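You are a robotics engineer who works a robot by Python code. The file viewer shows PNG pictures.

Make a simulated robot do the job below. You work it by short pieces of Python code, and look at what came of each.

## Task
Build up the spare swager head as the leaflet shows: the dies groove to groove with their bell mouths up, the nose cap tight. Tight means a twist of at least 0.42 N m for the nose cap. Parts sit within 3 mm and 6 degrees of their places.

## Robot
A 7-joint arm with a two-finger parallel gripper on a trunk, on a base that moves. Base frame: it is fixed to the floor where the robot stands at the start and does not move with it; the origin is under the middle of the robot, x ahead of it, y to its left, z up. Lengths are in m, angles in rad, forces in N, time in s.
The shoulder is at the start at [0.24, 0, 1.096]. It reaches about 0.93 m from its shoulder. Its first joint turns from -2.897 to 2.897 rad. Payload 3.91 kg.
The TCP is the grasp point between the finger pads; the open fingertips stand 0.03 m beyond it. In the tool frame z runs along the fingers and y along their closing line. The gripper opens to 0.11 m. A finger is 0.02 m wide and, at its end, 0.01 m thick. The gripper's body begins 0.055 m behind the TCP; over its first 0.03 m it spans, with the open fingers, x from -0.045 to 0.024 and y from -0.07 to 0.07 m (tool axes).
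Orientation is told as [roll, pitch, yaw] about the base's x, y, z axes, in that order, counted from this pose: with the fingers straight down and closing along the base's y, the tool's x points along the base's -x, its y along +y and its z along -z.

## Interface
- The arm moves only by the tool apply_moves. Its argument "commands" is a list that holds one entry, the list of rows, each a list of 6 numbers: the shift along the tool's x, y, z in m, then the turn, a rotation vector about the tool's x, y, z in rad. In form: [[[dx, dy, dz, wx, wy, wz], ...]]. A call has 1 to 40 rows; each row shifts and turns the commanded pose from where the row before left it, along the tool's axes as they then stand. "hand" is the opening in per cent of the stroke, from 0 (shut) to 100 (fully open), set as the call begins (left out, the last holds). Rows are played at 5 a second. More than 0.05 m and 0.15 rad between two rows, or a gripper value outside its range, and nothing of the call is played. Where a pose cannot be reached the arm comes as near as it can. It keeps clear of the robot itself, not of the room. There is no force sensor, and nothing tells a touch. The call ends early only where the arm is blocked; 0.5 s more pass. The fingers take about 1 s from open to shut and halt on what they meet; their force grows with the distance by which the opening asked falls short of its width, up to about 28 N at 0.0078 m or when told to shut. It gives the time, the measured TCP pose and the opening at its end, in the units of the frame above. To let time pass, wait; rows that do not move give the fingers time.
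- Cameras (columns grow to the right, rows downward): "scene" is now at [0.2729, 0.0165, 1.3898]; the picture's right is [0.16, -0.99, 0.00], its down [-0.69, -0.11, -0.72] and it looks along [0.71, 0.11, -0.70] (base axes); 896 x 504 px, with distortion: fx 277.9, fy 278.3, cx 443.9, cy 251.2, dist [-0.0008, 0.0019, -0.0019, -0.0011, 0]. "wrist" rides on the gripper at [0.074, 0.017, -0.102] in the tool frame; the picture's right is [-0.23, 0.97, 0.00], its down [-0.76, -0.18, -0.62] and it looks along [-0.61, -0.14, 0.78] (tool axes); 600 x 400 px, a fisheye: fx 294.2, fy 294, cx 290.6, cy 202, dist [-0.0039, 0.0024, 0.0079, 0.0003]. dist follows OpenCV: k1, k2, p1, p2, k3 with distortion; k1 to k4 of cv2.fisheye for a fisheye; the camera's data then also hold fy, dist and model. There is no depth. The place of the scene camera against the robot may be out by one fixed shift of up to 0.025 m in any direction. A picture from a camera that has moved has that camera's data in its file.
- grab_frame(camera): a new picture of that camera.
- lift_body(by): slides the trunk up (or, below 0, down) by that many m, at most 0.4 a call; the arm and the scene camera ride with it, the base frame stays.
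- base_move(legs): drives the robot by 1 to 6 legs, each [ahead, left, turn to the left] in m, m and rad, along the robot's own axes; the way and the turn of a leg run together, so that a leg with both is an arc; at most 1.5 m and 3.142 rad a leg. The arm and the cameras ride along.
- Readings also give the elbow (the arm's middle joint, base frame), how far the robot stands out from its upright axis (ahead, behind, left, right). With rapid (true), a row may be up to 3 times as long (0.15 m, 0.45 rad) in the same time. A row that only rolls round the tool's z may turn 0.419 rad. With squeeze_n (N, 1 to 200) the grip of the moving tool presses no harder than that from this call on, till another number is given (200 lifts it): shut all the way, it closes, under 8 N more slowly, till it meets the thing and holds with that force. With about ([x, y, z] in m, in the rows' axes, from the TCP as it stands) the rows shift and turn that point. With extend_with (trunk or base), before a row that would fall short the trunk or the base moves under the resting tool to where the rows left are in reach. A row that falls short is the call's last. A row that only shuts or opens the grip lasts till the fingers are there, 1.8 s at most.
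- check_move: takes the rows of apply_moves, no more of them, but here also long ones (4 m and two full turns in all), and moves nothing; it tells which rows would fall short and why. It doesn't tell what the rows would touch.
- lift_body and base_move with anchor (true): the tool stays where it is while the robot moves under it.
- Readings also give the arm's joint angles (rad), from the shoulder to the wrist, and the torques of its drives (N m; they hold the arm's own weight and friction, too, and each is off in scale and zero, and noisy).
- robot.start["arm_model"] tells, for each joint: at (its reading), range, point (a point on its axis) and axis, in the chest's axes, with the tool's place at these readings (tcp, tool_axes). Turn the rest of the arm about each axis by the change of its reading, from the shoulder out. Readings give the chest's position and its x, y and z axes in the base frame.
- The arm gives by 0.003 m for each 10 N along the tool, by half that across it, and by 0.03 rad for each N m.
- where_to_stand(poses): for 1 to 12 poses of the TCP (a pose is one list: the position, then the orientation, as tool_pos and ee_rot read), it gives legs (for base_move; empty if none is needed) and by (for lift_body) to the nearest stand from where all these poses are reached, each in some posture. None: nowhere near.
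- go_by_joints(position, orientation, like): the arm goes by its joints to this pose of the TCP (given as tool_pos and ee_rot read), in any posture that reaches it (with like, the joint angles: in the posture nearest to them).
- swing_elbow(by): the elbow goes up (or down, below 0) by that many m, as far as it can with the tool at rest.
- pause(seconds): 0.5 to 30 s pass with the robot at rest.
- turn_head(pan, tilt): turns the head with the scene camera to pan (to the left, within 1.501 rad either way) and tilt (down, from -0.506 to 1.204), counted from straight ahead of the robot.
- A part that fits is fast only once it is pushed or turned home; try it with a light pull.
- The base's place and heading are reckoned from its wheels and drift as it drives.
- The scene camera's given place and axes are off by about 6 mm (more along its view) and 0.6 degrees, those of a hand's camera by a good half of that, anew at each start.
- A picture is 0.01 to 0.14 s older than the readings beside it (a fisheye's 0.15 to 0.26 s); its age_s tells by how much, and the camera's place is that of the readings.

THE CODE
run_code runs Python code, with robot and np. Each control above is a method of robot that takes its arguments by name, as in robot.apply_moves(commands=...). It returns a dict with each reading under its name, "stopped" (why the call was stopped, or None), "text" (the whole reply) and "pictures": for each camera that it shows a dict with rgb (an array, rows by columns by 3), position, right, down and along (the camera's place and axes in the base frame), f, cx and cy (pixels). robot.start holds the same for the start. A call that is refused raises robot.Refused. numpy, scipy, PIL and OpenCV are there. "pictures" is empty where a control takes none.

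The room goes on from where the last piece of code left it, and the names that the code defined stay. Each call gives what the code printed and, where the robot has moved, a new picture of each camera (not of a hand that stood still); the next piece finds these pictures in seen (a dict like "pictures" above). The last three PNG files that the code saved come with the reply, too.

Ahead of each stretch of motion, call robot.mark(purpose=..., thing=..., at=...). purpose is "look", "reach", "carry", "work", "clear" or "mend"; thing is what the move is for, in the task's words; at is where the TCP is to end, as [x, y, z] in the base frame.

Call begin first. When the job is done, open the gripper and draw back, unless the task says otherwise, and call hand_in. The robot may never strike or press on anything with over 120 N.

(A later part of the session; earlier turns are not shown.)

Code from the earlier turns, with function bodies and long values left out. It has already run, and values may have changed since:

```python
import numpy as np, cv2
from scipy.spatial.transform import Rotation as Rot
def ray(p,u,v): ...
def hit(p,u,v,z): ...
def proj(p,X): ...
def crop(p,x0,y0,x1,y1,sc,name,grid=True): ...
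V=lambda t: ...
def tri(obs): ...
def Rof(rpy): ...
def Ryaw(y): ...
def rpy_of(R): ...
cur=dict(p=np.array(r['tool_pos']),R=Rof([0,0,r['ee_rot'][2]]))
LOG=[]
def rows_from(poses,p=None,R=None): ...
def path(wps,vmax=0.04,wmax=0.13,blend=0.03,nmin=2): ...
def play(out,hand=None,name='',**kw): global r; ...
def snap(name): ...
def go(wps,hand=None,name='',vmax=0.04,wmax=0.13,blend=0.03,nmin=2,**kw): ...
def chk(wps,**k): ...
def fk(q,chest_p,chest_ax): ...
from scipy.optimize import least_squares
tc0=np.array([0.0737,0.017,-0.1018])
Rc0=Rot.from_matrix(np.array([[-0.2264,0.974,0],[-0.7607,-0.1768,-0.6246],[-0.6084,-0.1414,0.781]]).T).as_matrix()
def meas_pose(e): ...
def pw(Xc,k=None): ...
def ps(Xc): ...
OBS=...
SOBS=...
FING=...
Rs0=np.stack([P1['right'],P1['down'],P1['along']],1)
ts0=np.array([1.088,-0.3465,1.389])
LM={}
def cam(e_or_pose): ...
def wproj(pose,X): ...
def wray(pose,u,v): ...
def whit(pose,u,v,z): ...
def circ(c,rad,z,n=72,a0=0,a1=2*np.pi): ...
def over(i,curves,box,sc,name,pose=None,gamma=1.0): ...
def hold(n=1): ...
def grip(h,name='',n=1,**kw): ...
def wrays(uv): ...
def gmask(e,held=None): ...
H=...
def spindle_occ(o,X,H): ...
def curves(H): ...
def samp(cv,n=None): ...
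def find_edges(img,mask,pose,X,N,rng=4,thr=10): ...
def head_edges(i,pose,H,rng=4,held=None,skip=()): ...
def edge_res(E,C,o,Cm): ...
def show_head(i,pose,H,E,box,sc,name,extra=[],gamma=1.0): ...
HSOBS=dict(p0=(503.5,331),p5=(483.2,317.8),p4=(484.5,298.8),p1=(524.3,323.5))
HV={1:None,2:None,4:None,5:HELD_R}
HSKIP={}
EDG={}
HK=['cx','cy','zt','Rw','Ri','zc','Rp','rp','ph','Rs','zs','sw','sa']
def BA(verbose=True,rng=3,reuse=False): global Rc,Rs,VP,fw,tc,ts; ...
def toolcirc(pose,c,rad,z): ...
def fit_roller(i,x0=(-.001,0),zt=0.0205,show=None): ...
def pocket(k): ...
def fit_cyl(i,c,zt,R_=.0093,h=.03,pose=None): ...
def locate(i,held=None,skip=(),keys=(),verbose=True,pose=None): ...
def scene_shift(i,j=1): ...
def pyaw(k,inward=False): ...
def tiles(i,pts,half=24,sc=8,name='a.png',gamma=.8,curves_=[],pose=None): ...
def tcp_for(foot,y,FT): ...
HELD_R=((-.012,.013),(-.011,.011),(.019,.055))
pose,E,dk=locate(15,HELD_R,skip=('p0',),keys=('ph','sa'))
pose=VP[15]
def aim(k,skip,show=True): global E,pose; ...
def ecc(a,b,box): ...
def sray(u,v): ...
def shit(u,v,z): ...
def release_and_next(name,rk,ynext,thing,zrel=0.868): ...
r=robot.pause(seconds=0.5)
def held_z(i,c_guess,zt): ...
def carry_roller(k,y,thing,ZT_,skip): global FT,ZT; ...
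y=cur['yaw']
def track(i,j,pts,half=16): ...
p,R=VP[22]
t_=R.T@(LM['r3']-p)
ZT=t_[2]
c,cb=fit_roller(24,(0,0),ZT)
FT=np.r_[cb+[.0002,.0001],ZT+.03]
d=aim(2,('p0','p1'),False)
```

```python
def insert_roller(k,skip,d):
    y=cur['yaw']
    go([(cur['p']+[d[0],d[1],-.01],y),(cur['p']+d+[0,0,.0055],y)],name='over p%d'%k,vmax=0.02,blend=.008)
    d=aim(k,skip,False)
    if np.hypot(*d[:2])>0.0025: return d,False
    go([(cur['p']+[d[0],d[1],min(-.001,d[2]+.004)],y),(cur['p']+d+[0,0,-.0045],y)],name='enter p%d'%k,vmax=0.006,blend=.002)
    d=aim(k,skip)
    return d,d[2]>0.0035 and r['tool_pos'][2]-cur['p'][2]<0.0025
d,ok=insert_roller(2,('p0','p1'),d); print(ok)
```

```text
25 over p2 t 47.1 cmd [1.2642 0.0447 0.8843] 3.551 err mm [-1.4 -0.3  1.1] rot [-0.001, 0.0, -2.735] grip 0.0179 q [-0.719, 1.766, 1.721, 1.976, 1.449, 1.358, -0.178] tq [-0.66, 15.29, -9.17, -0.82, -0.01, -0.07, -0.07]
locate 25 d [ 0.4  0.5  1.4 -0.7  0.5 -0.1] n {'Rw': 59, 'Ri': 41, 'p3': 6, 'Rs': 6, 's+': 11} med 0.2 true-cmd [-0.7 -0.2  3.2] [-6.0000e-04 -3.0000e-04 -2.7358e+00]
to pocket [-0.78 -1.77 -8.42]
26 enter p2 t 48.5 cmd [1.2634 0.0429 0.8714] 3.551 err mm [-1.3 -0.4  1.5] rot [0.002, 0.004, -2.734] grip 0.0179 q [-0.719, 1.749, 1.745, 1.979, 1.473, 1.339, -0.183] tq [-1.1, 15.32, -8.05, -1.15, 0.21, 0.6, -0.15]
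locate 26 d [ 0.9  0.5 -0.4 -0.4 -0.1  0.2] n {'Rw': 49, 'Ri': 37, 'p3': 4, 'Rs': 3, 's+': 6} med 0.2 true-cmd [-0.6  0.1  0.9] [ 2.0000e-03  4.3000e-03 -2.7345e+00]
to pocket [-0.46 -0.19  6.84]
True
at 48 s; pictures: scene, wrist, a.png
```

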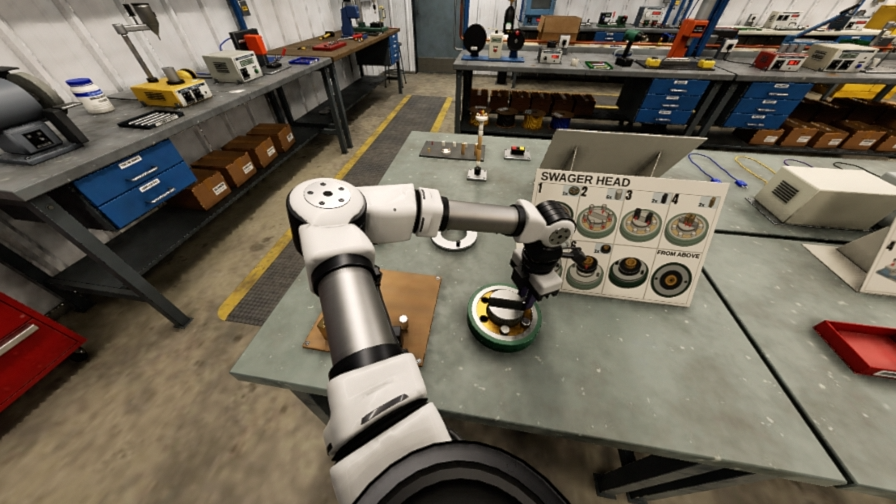

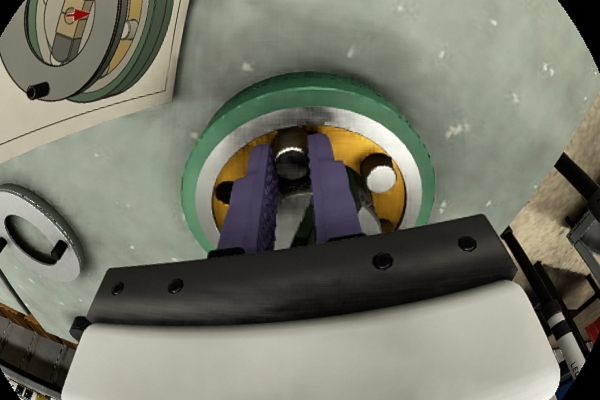

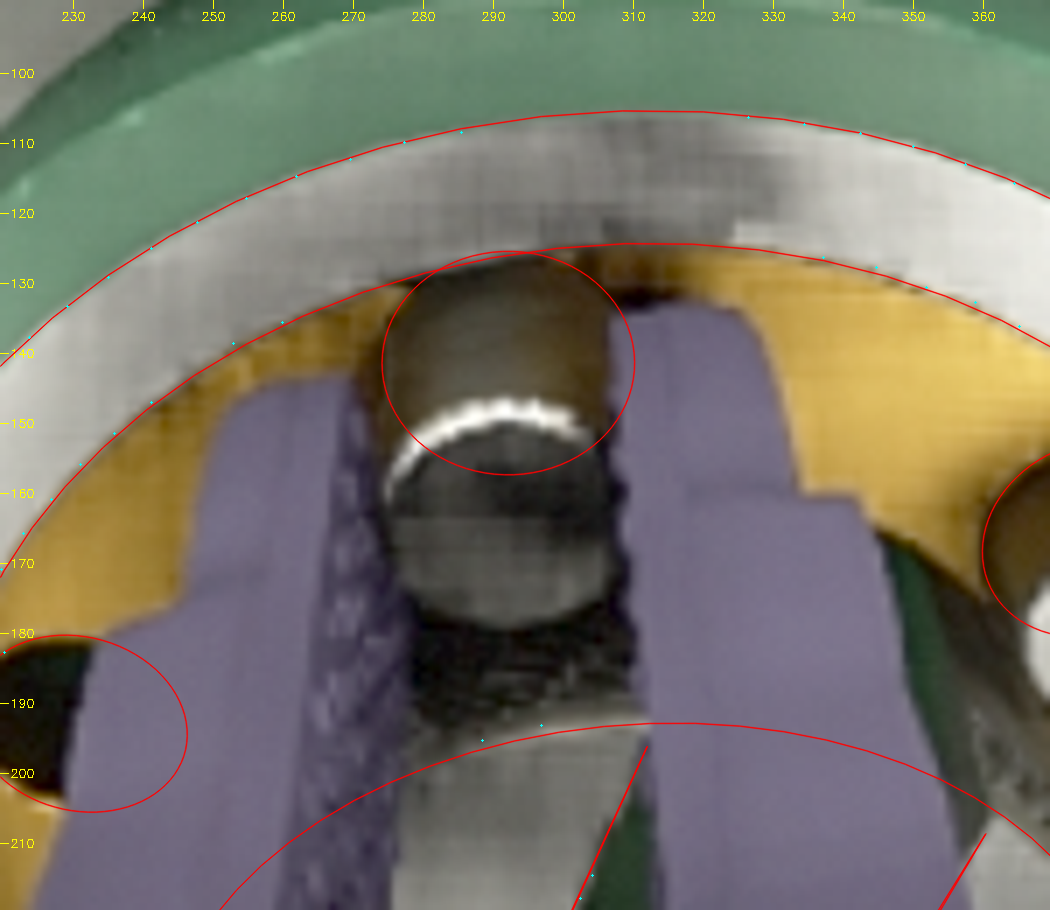

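```python
_path=path
def go(wps,hand=None,name='',vmax=0.04,wmax=0.13,blend=0.03,nmin=2,settle=0,**kw):
    out=path(wps,vmax,wmax,blend,nmin)
    if settle: out=np.vstack([out]+[out[-1:]]*settle)
    return play(out,hand,name,**kw)
def release_and_next(name,rk,ynext,thing,zrel=0.868):
    go([(np.r_[cur['p'][:2],zrel],cur['yaw'])],name='down',vmax=0.01)
    assert abs(r['tool_pos'][2]-cur['p'][2])<0.003
    robot.mark(purpose="clear", thing=name, at=[float(cur['p'][0]),float(cur['p'][1]),0.93])
    grip(30,'open')
    if rk is None: return
    g=LM[rk]+[.0012,0,0]
    wp=[(np.r_[cur['p'][:2],0.945],cur['yaw']),([g[0]+.01,g[1]-.003,0.935],ynext),([g[0],g[1],0.857],ynext)]
    c_=chk(wp,blend=.035,wmax=.14); assert c_.startswith('every'),c_
    robot.mark(purpose="reach", thing=thing, at=[float(g[0]),float(g[1]),0.857])
    go(wp,name='at '+rk,blend=0.035,wmax=.14,settle=1)
    over(-1,[circ(LM[k],.009,LM[k][2]) for k in ['r1','r4','r5']]+[LM[k][None] for k in ['fl','nl','nr']],(150,0,600,260),3,'a.png')
release_and_next('third roller','r4',1.7,'fourth roller',0.8675)
```

```text
27 down t 49.2 cmd [1.2634 0.0429 0.8675] 3.551 err mm [-0.7 -0.6  0.3] rot [0.002, 0.004, -2.734] grip 0.0179 q [-0.717, 1.744, 1.752, 1.981, 1.48, 1.333, -0.187] tq [-1.11, 15.24, -7.31, -0.94, 0.2, 0.65, -0.05]
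28 open t 50.0 cmd [1.2634 0.0429 0.8675] 3.551 err mm [-2.2 -1.4  0.9] rot [0.002, 0.004, -2.734] grip 0.033 q [-0.721, 1.744, 1.752, 1.981, 1.48, 1.333, -0.185] tq [0.38, 15.5, -8.71, -0.76, -0.11, 0.09, 0.0]
29 at r4 t 54.2 cmd [0.8248 0.1109 0.857 ] 1.7 err mm [-0.1 -0.4  0. ] rot [-0.005, -0.002, 1.699] grip 0.033 q [-1.395, 1.567, 1.656, 1.541, 1.567, 1.484, 2.754] tq [-0.04, 18.02, -9.27, 0.44, 0.08, -0.04, -0.09]
at 54 s; pictures: scene, wrist, a.png
```

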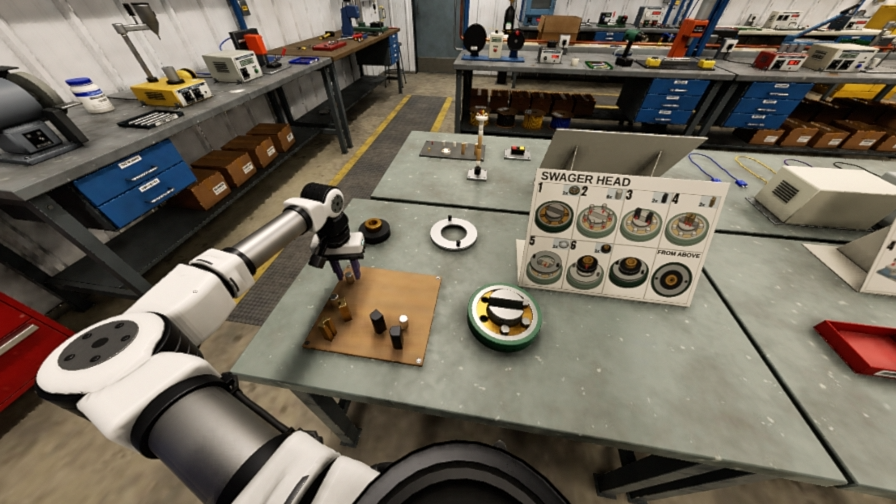

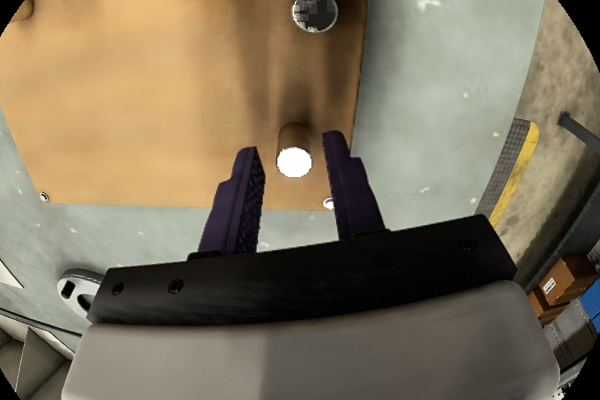

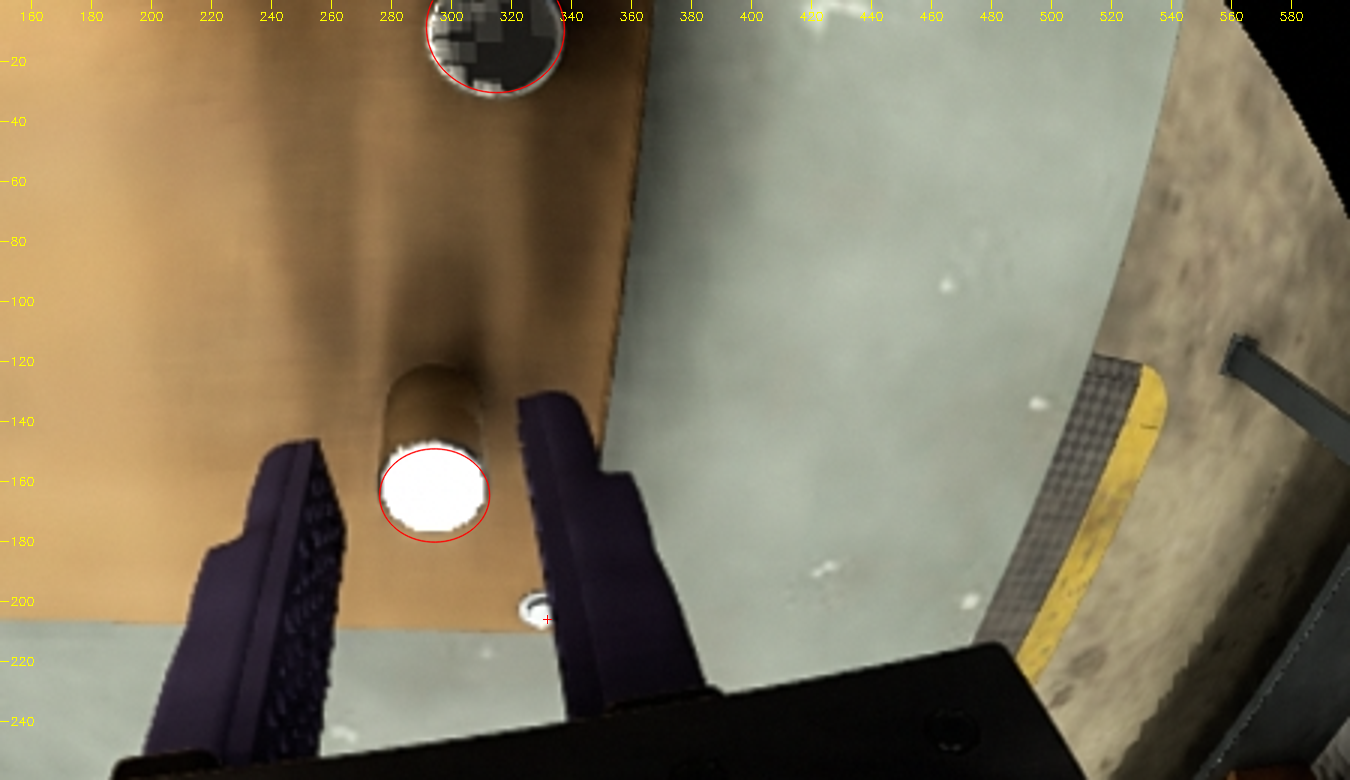

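```python
OBS[29]=dict(r4=(294.3,161.7),r5=(314.7,11),fl=(329.5,203),fr=(44.3,197.3))
OBS[2]['fr']=(201.3,213.3); SOBS['fr']=(437.3,276.7); LM['fr']=np.array([1.053,0.137,0.805])
BA(False,2); p,R=VP[29]; t_=R.T@(LM['r4']-p); print('r4 in tool',t_)
grip(0,'grip r4')
d=carry_roller(3,pyaw(3,True),'fourth roller',float(t_[2]),('p0','p1','p2'))
```

```text
r4 in tool [-0.00122325  0.00077724  0.02524515]
30 grip r4 t 55.0 cmd [0.8248 0.1109 0.857 ] 1.7 err mm [-0.3  0.3  1.2] rot [-0.005, -0.002, 1.699] grip 0.0174 q [-1.395, 1.569, 1.655, 1.541, 1.566, 1.485, 2.754] tq [-0.32, 18.29, -9.07, 0.35, -0.03, 0.04, -0.06]
31 above p3 t 58.2 cmd [1.2224 0.0746 0.9222] 1.458 err mm [-0.6  0.3  1.9] rot [-0.001, 0.0, 1.457] grip 0.0174 q [-0.815, 1.682, 1.571, 1.913, 1.464, 1.531, 2.044] tq [-0.73, 15.45, -8.57, -0.6, -0.02, -0.03, 0.05]
roller top [-3.29 -0.88] r 8.91 foot [-1.79 -0.75] 31
locate 31 d [-2.6 -0.4  0.8  0.3 -1.2 -0.9] n {'Rw': 57, 'Ri': 51, 'p4': 14, 'Rs': 25, 's+': 30, 's-': 30} med 0.24 true-cmd [-3.6 -0.4  1.5] [-3.0000e-03  4.0000e-04  1.4568e+00]
to pocket [  1.64  -1.05 -40.45]
at 58 s; pictures: scene, wrist, a.png
```

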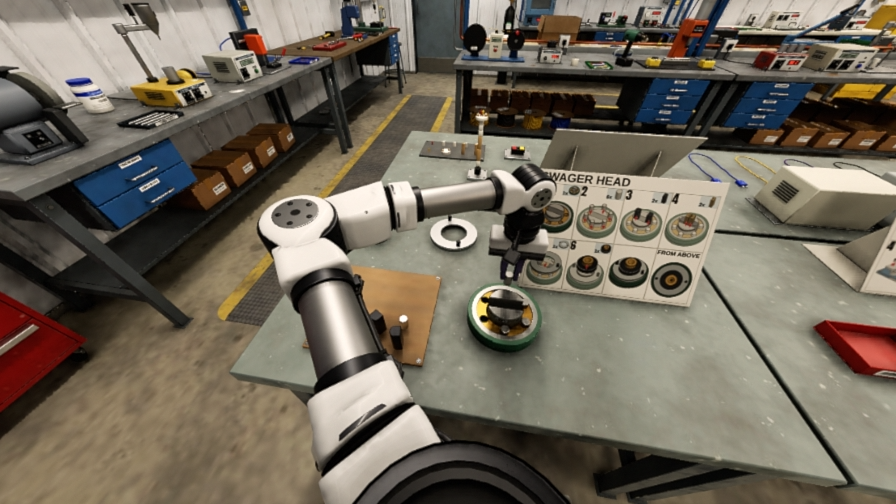

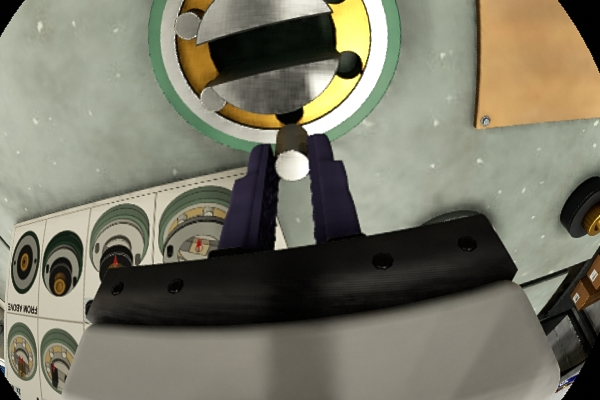

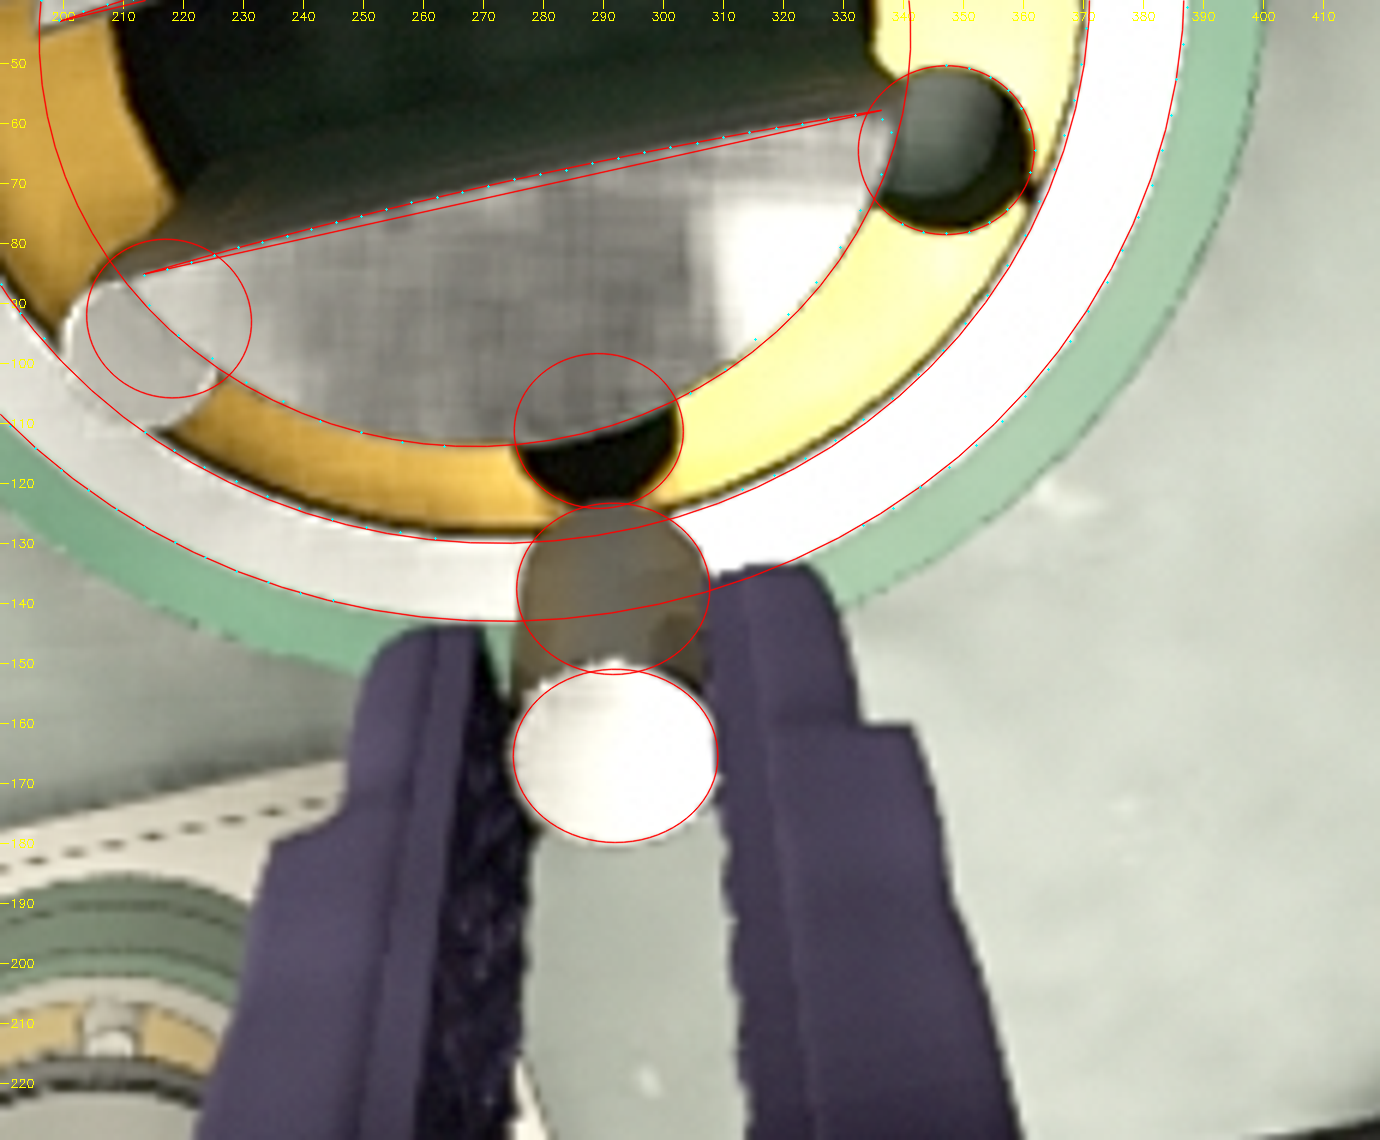

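```python
for a_,b_ in [(29,30),(13,14),(22,23),(3,4),(20,21)]:
    o={k:v for k,v in OBS.get(a_,OBS[2]).items()}
    t_=track(a_,b_,o); print(a_,b_,{k:(np.array(t_[k])-o[k]).round(1).tolist() for k in o},LOG[a_]['w']['age_s'],LOG[a_]['r']['time_s'])
g2=robot.grab_frame(camera='wrist'); w2=g2['pictures']['wrist']
for b in [(150,0,400,110),(20,180,220,260),(470,60,520,140)]: print(ecc(LOG[-1]['w']['rgb'],w2['rgb'],b),ecc(LOG[-1]['w']['rgb'],seen['wrist']['rgb'],b))
print({k:v for k,v in g2.items() if k!='pictures'}, w2['age_s'],LOG[-1]['w']['age_s'],w2['position'],LOG[-1]['w']['position'])
```

```text
29 30 {'r4': [-1.8, 3.6], 'r5': [2.3, -0.0], 'fl': [-20.9, 2.8], 'fr': [-2.6, 2.2]} 0.203 54.2
13 14 {'r6': [7.7, 4.0], 'r3': [1.2, 1.8], 'r4': [2.6, 0.7], 'r5': [2.5, 2.4]} 0.178 28.2
22 23 {'r3': [-0.6, -1.8], 'r1': [-2.5, -1.4], 'fl': [-0.7, -1.3]} 0.192 41.5
3 4 {'r2': [0.2, 0.6], 'r3': [0.1, 0.8], 'r4': [-0.4, 0.6], 'r6': [0.1, 0.2], 'fl': [-0.2, 0.2], 'fr': [19.3, 1.0]} 0.181 14.9
20 21 {'r3': [-0.2, -0.1], 'r1': [0.4, -0.2], 'fl': [0.2, -0.2]} 0.202 40.1
[-0.01 -0.  ] [-0.03 -0.03]
[ 0. -0.] [ 0. -0.]
[-0.   -0.02] [ 0.   -0.02]
{'stopped': None, 'text': 'taken', 'taken': ''} 0.189 0.189 [1.196  0.0032 1.0242] [1.196  0.0032 1.0242]
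at 58 s; pictures: none, as the robot has not moved
```

```python
def still(name='still'):
    global r
    r=robot.pause(seconds=0.5); snap(name); LOG[-1]['settled']=True; return len(LOG)-1
i=still()
for j in (0,4,12,14,21,23,30): LOG[j]['settled']=True
LOG[12]['settled']=False
def sub(d,ks): return {k:d[k] for k in ks}
OBS[30]=track(29,30,sub(OBS[29],['r5','fr']),10); OBS[14]=track(13,14,sub(OBS[13],['r3','r4','r5'])); OBS[23]=track(22,23,sub(OBS[22],['r1','fl']),12); OBS[21]=track(20,21,OBS[20],12); OBS.pop(20); OBS.pop(22)
OBS[4]=track(2,4,sub(OBS[2],['r3','r4','r6','fl']))
HV[i]=HELD_R; HSKIP[i]=('p0','p1','p2'); VP[i]=locate(i,HELD_R,HSKIP[i])[0]
import inspect
_mp=meas_pose
def meas_pose(e):
    p,R=_mp0(e)
    return p,R
```

```text
32 still t 58.7 cmd [1.2224 0.0746 0.9222] 1.458 err mm [-0.7 -0.1  0.8] rot [-0.003, 0.0, 1.459] grip 0.0174 q [-0.817, 1.682, 1.571, 1.913, 1.464, 1.531, 2.044] tq [-0.76, 15.94, -9.15, -0.6, -0.05, 0.04, -0.02]
locate 32 d [ 0.3 -0.4 -0.9  0.4  0.  -2. ] n {'Rw': 56, 'Ri': 51, 'p4': 15, 'Rs': 26, 's+': 30, 's-': 30} med 0.24 true-cmd [-1.5 -0.2 -0.2] [-2.9000e-03  6.0000e-04  1.4571e+00]
at 59 s; pictures: scene, wrist
```

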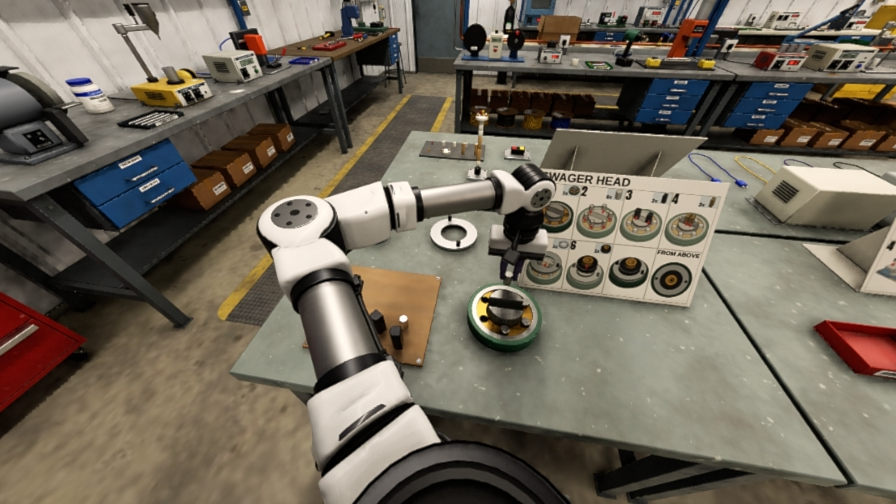

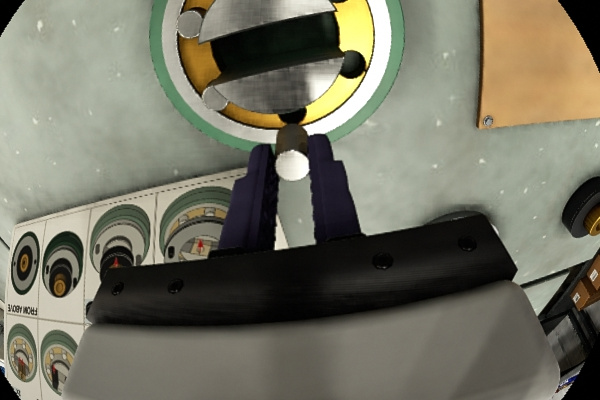

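```python
meas_pose=_mp
print([(j,((meas_pose(LOG[j])[0]-LOG[j]['p'])*1e3).round(1).tolist()) for j in range(len(LOG)) if LOG[j].get('settled')])
COFF=np.array([-.0012,0,.0003])
def prior_pose(e):
    p,R=meas_pose(e)
    return ((p+e['p']+COFF)/2,R) if e.get('settled') else (p,R)
def BA(verbose=True,rng=3,reuse=False):
    global tc,Rc,ts,Rs,VP,fw
    names=sorted({k for o in OBS.values() for k in o}); views=sorted(set(OBS)|set(HV))
    MP={v:prior_pose(LOG[v]) for v in views}; SG={v:.0005 if LOG[v].get('settled') else .0018 for v in views}
    for v in HV:
        if not(reuse and v in EDG): EDG[v]=head_edges(v,VP.get(v,MP[v]),H,rng,HV[v],HSKIP.get(v,()))
    nh=len(HK); b=14+nh; o=b+6*len(views)
    def unpack(x):
        tc=tc0+x[0:3]; Rc=Rot.from_rotvec(x[3:6]).as_matrix()@Rc0; ts=ts0+x[6:9]; Rs=Rot.from_rotvec(x[9:12]).as_matrix()@Rs0; fw=x[12]
        Rv=Rot.from_rotvec(x[b:o].reshape(-1,6)[:,3:].copy()).as_matrix()
        VP={v:(MP[v][0]+x[b+6*i:b+3+6*i],Rv[i]@MP[v][1]) for i,v in enumerate(views)}
        L={n:x[o+3*i:o+3*i+3] for i,n in enumerate(names)}
        return tc,Rc,ts,Rs,fw,VP,L,{**H,**dict(zip(HK,map(float,x[14:b])))}
    def res(x,show=False):
        tc,Rc,ts,Rs,fw,VP,L,Hh=unpack(x); C=curves(Hh); out=[x[0:3]/.003,x[3:6]/.005,x[6:9]/.015,x[9:12]/.01,[(fw-.01)/.001,x[13]/.0007]]
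        for i,v in enumerate(views):
            out+=[x[b+6*i:b+3+6*i]/SG[v],x[b+3+6*i:b+6+6*i]/.0015]; p,R=VP[v]; msg=''
            if v in OBS:
                ks=list(OBS[v]); X=np.array([L[k] for k in ks]); e=pw(((X-p)@R-tc)@Rc)-np.array([OBS[v][k] for k in ks]); out.append(e.ravel()/.4)
                if show: msg+=' rms %.2f'%e.std()+str({k:ee.round(1).tolist() for k,ee in zip(ks,e) if np.abs(ee).max()>1})
            if v in HV:
                e=edge_res(EDG[v],C,p+R@tc,R@Rc); out.append(e/.7)
                if show: msg+=' edges %d %.2f'%(len(e),np.median(np.abs(e)))
            if show: print(v,'S' if LOG[v].get('settled') else ' ',msg,(x[b+6*i:b+6+6*i]*1e3).round(1),'true-cmd',((p-LOG[v]['p'])*1e3).round(1))
        ks=[k for k in SOBS if k in L]; e=ps((np.array([L[k] for k in ks]+[np.r_[C[k][1],C[k][3]] for k in HSOBS])-ts)@Rs)-np.array([SOBS[k] for k in ks]+list(HSOBS.values())); out.append(e.ravel()/.5)
        X=np.array([[a*fw,b_,.03+x[13]] for (a,b_),_ in FING]); e=pw((X-tc)@Rc)-np.array([u for _,u in FING]); out.append(e.ravel()/.7)
        for grp in (['r1','r2','r3','r4','r5','r6'],['nr','nl','fl','fr']):
            z=np.array([L[k][2] for k in grp if k in L]); out.append((z-z.mean())/.0002)
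        return np.concatenate(out)
    v0=np.concatenate([np.r_[VP[v][0]-MP[v][0],Rot.from_matrix(VP[v][1]@MP[v][1].T).as_rotvec()] if v in VP else np.zeros(6) for v in views])
    x0=np.r_[tc-tc0,Rot.from_matrix(Rc@Rc0.T).as_rotvec(),ts-ts0,Rot.from_matrix(Rs@Rs0.T).as_rotvec(),fw,0,[H[k] for k in HK],v0,np.concatenate([LM[n] for n in names])]
    S=least_squares(res,x0,x_scale=1e-3,loss='soft_l1',f_scale=1.5,max_nfev=25); res(S.x,verbose)
    tc,Rc,ts,Rs,fw,VP,L,Hh=unpack(S.x); LM.update(L); H.update(Hh)
    sd=np.sqrt(np.diag(np.linalg.pinv(S.jac.T@S.jac)))
    if verbose:
        print('hand-eye',(S.x[:6]*1e3).round(1),'sd',(sd[:6]*1e3).round(1),'fw',fw.round(4),S.x[13].round(4))
        print({k:(round(H[k],4),round(float(sd[14+i])*1e3,1)) for i,k in enumerate(HK)})
        print({n:L[n].round(4).tolist() for n in names})
OBS[32]=dict(fr=(488.3,121.7))
BA(False,2); BA(True,2)
for v,k in [(4,'r2'),(14,'r6'),(23,'r3'),(30,'r4')]: p,R=VP[v]; print(k,(R.T@(LM[k]-p)*1e3).round(1))
p,R=VP[30]; ZT=float((R.T@(LM['r4']-p))[2]); c,cb=fit_roller(32,(0,0),ZT); FT=np.r_[cb+[.0002,.0001],ZT+.03]; d=aim(3,('p0','p1','p2'),False)
```

```text
[(0, [-0.3, 0.2, 0.6]), (4, [-1.0, -0.7, 0.9]), (14, [-2.4, 0.2, 1.8]), (21, [-2.0, 0.9, -0.7]), (23, [-1.7, 0.0, 0.2]), (30, [-0.4, -0.2, 1.1]), (32, [-1.8, 0.2, 0.7])]
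0 S  rms 0.11{} [-0.6  0.   0.  -0.   0.9  1. ] true-cmd [-1.4  0.1  0.5]
1    rms 0.25{} edges 341 0.12 [-1.6 -3.4  0.9 -1.2  0.3 -2.2] true-cmd [-2.6 -2.4  0.4]
2    rms 0.15{} edges 114 0.19 [ 0.4  0.1  2.2 -0.1 -1.6 -0.4] true-cmd [-1.  -0.7  2.5]
4 S  rms 0.08{} [-0.1 -0.2 -0.2  0.  -0.3  0.2] true-cmd [-1.2 -0.5  0.4]
5    rms 0.04{} edges 162 0.16 [-0.3 -0.2 -0.7 -0.1 -0.1  0.5] true-cmd [-1.9  0.8 -0.8]
6    edges 137 0.13 [ 1.5  0.6  0.5  0.  -0.1  0.3] true-cmd [-0.2  1.   0.4]
11    edges 112 0.13 [ 0.  -0.2 -0.1 -0.4 -0.4  0.6] true-cmd [-0.9  0.1  0.6]
13    rms 0.41{} [ 0.9 -0.2  2.1 -0.4  0.3 -0.3] true-cmd [-1.8  0.1  3.8]
14 S  rms 0.51{'r4': [-0.3, 1.1]} [-0.2  0.2  0.4  0.2  0.2 -0.8] true-cmd [-1.9  0.2  1.4]
15    edges 165 0.19 [-0.4  1.  -0.  -0.4  1.5 -0.7] true-cmd [-2.1 -0.6  0. ]
16    edges 122 0.15 [-1.1  0.4  2.6 -0.3  1.2 -0.3] true-cmd [-1.  -1.1  3.6]
21 S  rms 0.06{} [ 0.2  1.  -0.8  0.2  0.1  0.3] true-cmd [-1.4  1.4 -1. ]
23 S  rms 0.05{} [ 0.1  0.3 -0.   0.3  0.2  0.3] true-cmd [-1.4  0.3  0.3]
24    edges 144 0.20 [ 0.3  0.1 -0.9 -0.   0.2 -0.2] true-cmd [-1.6 -1.9  0.5]
29    rms 0.27{} [-0.5 -0.7  4.9 -0.2 -0.3 -1. ] true-cmd [-0.9 -0.9  4.9]
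30 S  rms 0.43{} [ 1.3 -5.6  0.1  0.2 -0.8 18. ] true-cmd [ 0.5 -5.7  0.8]
32 S  rms 0.39{} edges 210 0.19 [-0.2 -0.1 -0.3 -0.3 -0.1  0.3] true-cmd [-1.7  0.   0.2]
hand-eye [  0.9  -1.1  -0.6   4.4  -5.6 -10.8] sd [0.3 0.3 0.8 0.9 1.2 1.6] fw 0.0098 0.0
{'cx': (1.2155, 0.4), 'cy': (0.0221, 0.4), 'zt': (0.833, 0.9), 'Rw': (0.075, 0.1), 'Ri': (0.0642, 0.1), 'zc': (0.8286, 0.9), 'Rp': (0.0529, 0.1), 'rp': (0.01, 0.0), 'ph': (-1.6825, 1.9), 'Rs': (0.0403, 0.1), 'zs': (0.861, 0.9), 'sw': (0.0135, 0.1), 'sa': (-0.1121, 2.7)}
{'fl': [0.8028, 0.1642, 0.8068], 'fr': [1.0528, 0.1365, 0.8066], 'nl': [0.7774, -0.0666, 0.8067], 'nr': [1.0272, -0.0945, 0.8067], 'r1': [0.985, -0.0131, 0.8364], 'r2': [0.9728, 0.0983, 0.8363], 'r3': [0.8824, 0.0813, 0.8363], 'r4': [0.8233, 0.1112, 0.8363], 'r5': [0.8087, 0.0387, 0.8363], 'r6': [0.9063, 0.1346, 0.8364]}
r2 [ 0.7 -0.  17.6]
r6 [ 1.2  0.2 21.1]
r3 [ 0.6 -1.2 22. ]
r4 [-6.2  1.2 21.5]
roller top [-0.9  -0.52] r 8.66 foot [-0.1  -0.48] 31
locate 32 d [ 0.2 -0.2 -0.5  0.   0.  -0.6] n {'Rw': 56, 'Ri': 52, 'p4': 15, 'Rs': 26, 's+': 30, 's-': 30} med 0.18 true-cmd [-1.7 -0.   0.2] [-2.9000e-03  9.0000e-04  1.4584e+00]
to pocket [  0.13   0.26 -42.31]
at 59 s; pictures: none, as the robot has not moved
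```

```python
OBS.pop(30); BA(False,2)
d=aim(3,('p0','p1','p2'),False)
def descend(dxy,dz_list,name,settle=1):
    """rows straight down with given step sizes (m), lateral correction in the first rows"""
    p=cur['p'].copy(); out=[]
    for j,dz in enumerate(dz_list):
        if j<2: p[:2]+=np.array(dxy)/2
        p[2]-=dz; out.append(np.r_[p,cur['yaw']])
    out+= [out[-1]]*settle
    return play(np.array(out),None,name)
def steps(h_free,h_in,fast=.012):
    """fast over the free height less 6 mm, then creeping in"""
    a=max(h_free-.005,0); n=max(2,int(np.ceil(a/fast))+1); w=np.sin(np.pi*(np.arange(n)+.5)/n); 
    b=h_free-a+h_in; m=int(np.ceil(b/.0025))
    return list(w/w.sum()*a)+[b/m]*m
def insert_roller(k,skip,d):
    descend(d[:2],steps(-d[2],.0055),'enter p%d'%k)
    d=aim(k,skip); return d,d[2]>0.0035 and r['tool_pos'][2]-cur['p'][2]<0.0025
d,ok=insert_roller(3,('p0','p1','p2'),d); print(ok)
```

```text
locate 32 d [ 0.1 -0.2 -0.5  0.  -0.  -0.6] n {'Rw': 56, 'Ri': 52, 'p4': 15, 'Rs': 26, 's+': 30, 's-': 30} med 0.18 true-cmd [-1.7 -0.   0.2] [-3.0000e-03  9.0000e-04  1.4584e+00]
to pocket [ -0.     0.31 -42.22]
33 enter p3 t 61.0 cmd [1.2224 0.0749 0.8745] 1.458 err mm [-2.1 -0.1  1.1] rot [-0.004, 0.002, 1.457] grip 0.0174 q [-0.808, 1.625, 1.655, 1.911, 1.543, 1.471, 2.04] tq [-0.4, 15.81, -8.91, -1.22, 0.54, 0.0, -0.02]
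locate 33 d [ 0.1 -0.1  1.1 -1.1  1.4 -0.4] n {'Rw': 54, 'Ri': 43, 'p4': 12, 'Rs': 18, 's+': 25, 's-': 30} med 0.22 true-cmd [-1.3 -0.3  1.8] [-0.0025  0.0042  1.4572]
to pocket [-0.34  0.43  3.95]
True
at 61 s; pictures: scene, wrist, a.png
```

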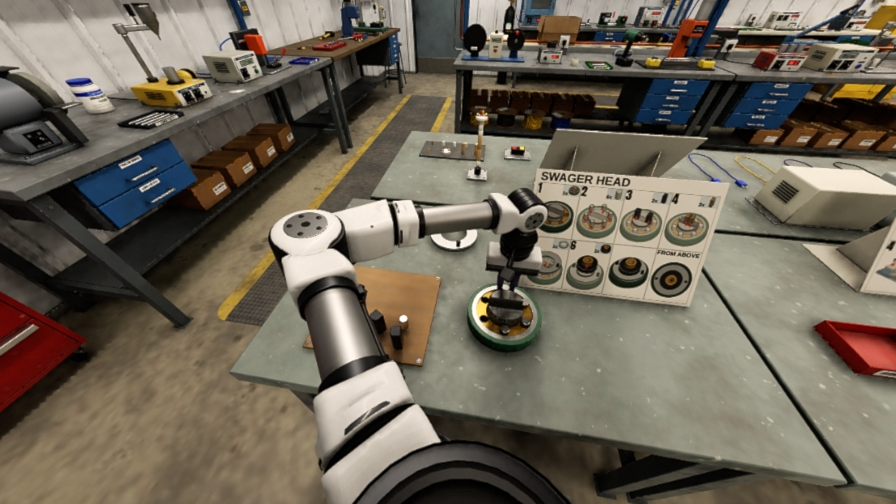

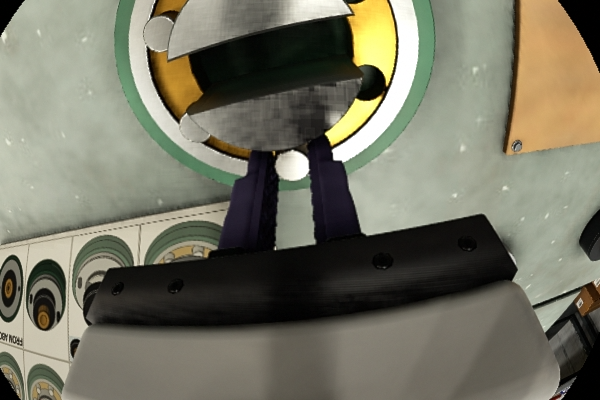

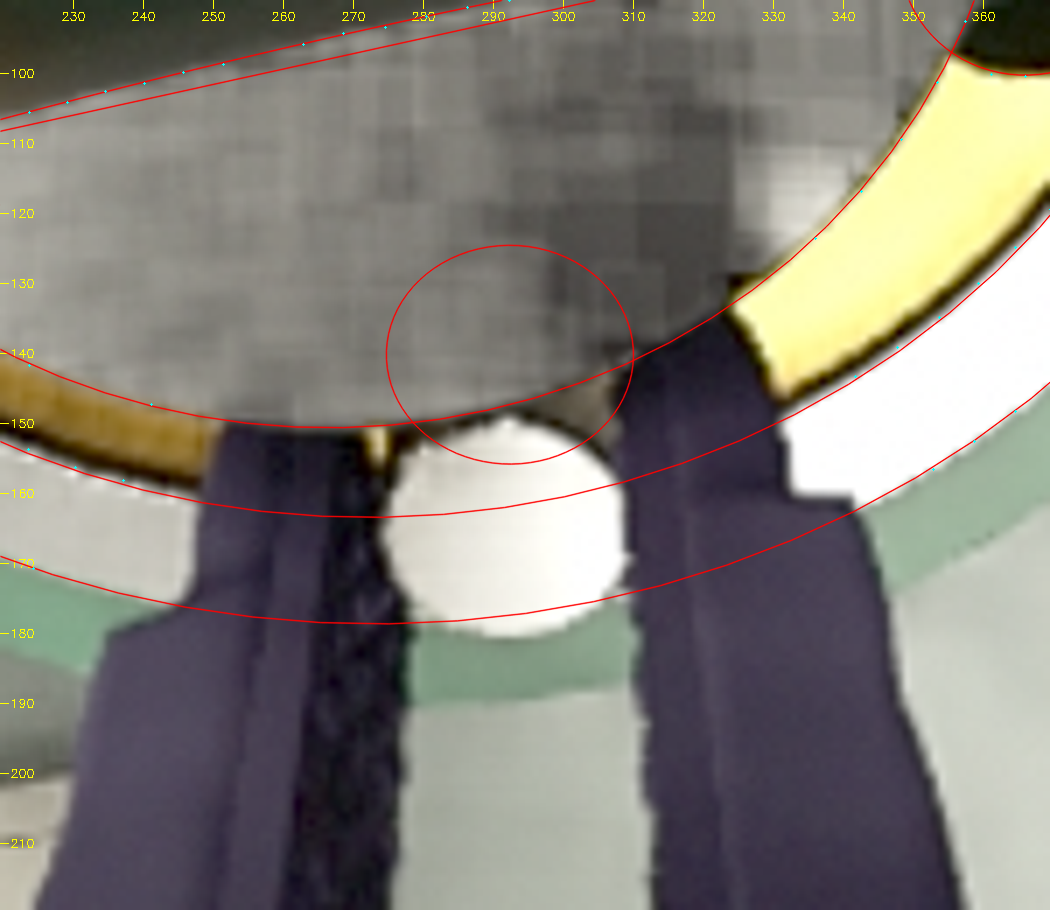

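```python
release_and_next('fourth roller','r5',pyaw(4,True),'fifth roller',0.868)
```

```text
34 down t 61.9 cmd [1.2224 0.0749 0.868 ] 1.458 err mm [-1.9 -0.1  1.4] rot [-0.004, 0.002, 1.457] grip 0.0174 q [-0.808, 1.618, 1.665, 1.911, 1.553, 1.464, 2.04] tq [-0.49, 15.33, -8.65, -1.16, 0.82, -0.11, -0.09]
35 open t 62.7 cmd [1.2224 0.0749 0.868 ] 1.458 err mm [-3.3  0.6  1.9] rot [-0.004, 0.002, 1.458] grip 0.0334 q [-0.808, 1.618, 1.665, 1.909, 1.553, 1.464, 2.042] tq [-0.18, 15.98, -9.27, 0.7, -0.12, 0.09, -0.13]
36 at r5 t 66.3 cmd [0.8105 0.0382 0.857 ] 2.507 err mm [-2.3  0.8  1.3] rot [-0.001, 0.002, 2.506] grip 0.0334 q [-1.597, 1.602, 1.684, 1.761, 1.56, 1.454, 1.932] tq [-0.66, 16.26, -9.06, 0.59, -0.07, -0.04, -0.02]
at 66 s; pictures: scene, wrist, a.png
```

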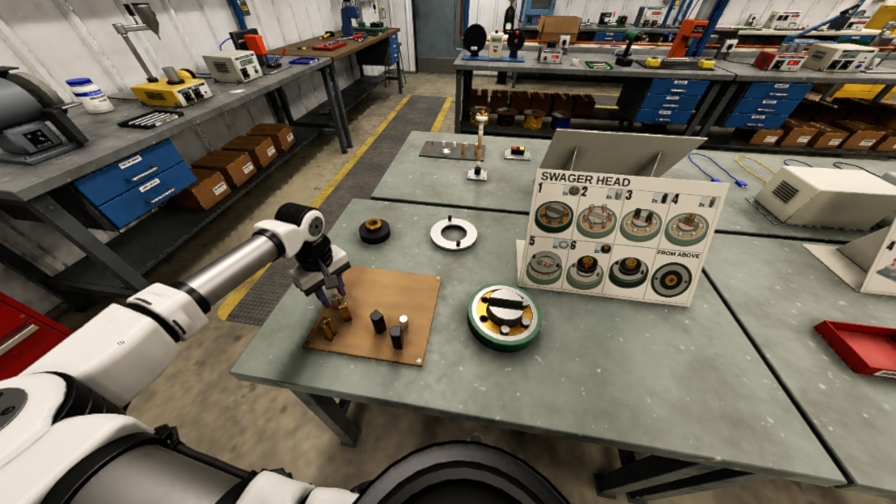

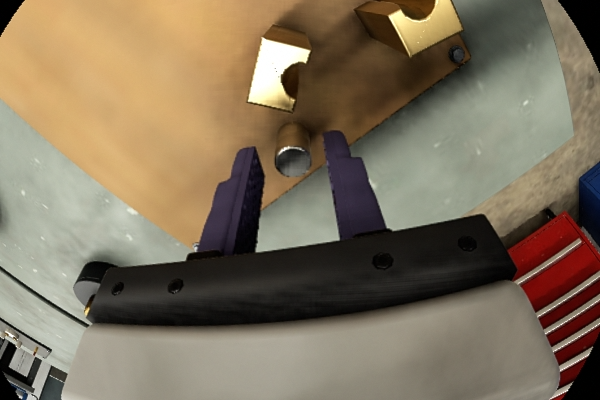

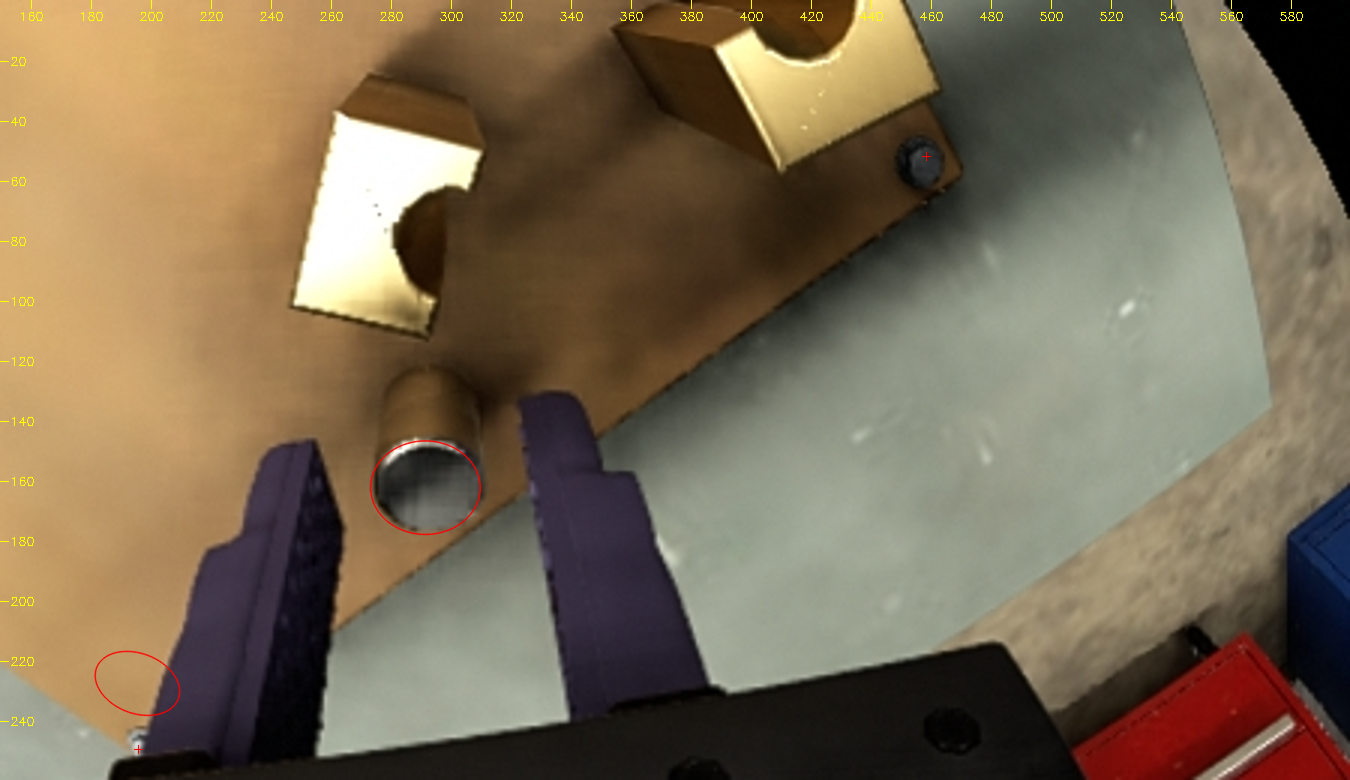

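```python
def carry_roller(k,y,thing,ZT_,skip):
    global FT,ZT
    ZT=ZT_; FT=np.array([0,0,ZT+.03])
    robot.mark(purpose="carry", thing=thing, at=[float(x) for x in tcp_for(pocket(k)-[0,0,.013],y,FT)])
    tgt=tcp_for(np.r_[pocket(k)[:2],0.867],y,FT)+[.0015,0,0]
    u=tgt[:2]-cur['p'][:2]; u/=np.linalg.norm(u)
    wp=[(np.r_[cur['p'][:2],0.955],cur['yaw']),(tgt+np.r_[-0.02*u,0.022],y),(tgt,y)]
    c_=chk(wp,blend=.03); assert c_.startswith('every'),c_
    go(wp,name='above p%d'%k,blend=0.03); i=still()
    c,cb=fit_roller(i,(0,0),ZT); FT=np.r_[cb+[.0002,.0001],ZT+.03]
    d=aim(k,skip,False)
    show_head(-1,pose,H,E,(150,0,440,230),5,'a.png',gamma=.7,extra=[toolcirc(pose,cb,.0095,ZT+.029),toolcirc(pose,c,.0087,ZT)])
    return d
grip(0,'grip r5'); LOG[-1]['settled']=True; I_DIE=len(LOG)-1
d=carry_roller(4,pyaw(4,True),'fifth roller',0.0214,('p0','p1','p2','p3'))
```

```text
37 grip r5 t 67.1 cmd [0.8105 0.0382 0.857 ] 2.507 err mm [-2.4  0.7  1.4] rot [-0.001, 0.0, 2.506] grip 0.018 q [-1.597, 1.602, 1.684, 1.763, 1.56, 1.454, 1.932] tq [-0.23, 16.58, -9.01, 0.16, -0.15, 0.15, -0.04]
38 above p4 t 70.4 cmd [1.1743 0.0535 0.9184] 2.507 err mm [-0.7  0.1  0.1] rot [-0.001, 0.0, 2.506] grip 0.018 q [-0.962, 1.749, 1.606, 2.023, 1.426, 1.461, 1.044] tq [0.14, 13.94, -9.0, -1.11, -0.13, 0.02, -0.04]
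39 still t 70.9 cmd [1.1743 0.0535 0.9184] 2.507 err mm [-1.1  2.   0. ] rot [-0.001, 0.002, 2.506] grip 0.018 q [-0.96, 1.749, 1.606, 2.021, 1.424, 1.463, 1.045] tq [-0.35, 15.06, -9.06, -0.93, -0.04, 0.09, -0.01]
roller top [-1.09 -0.42] r 8.53 foot [-0.01 -0.34] 33
locate 39 d [ 0.4 -0.4 -0.2  0.4 -0.1 -1.2] n {'Rw': 56, 'Ri': 51, 'p5': 14, 'Rs': 26, 's+': 28, 's-': 24} med 0.16 true-cmd [-0.5  0.5 -1. ] [-5.0000e-04  1.8000e-03  2.5031e+00]
to pocket [ -1.41  -0.53 -37.22]
at 71 s; pictures: scene, wrist, a.png
```

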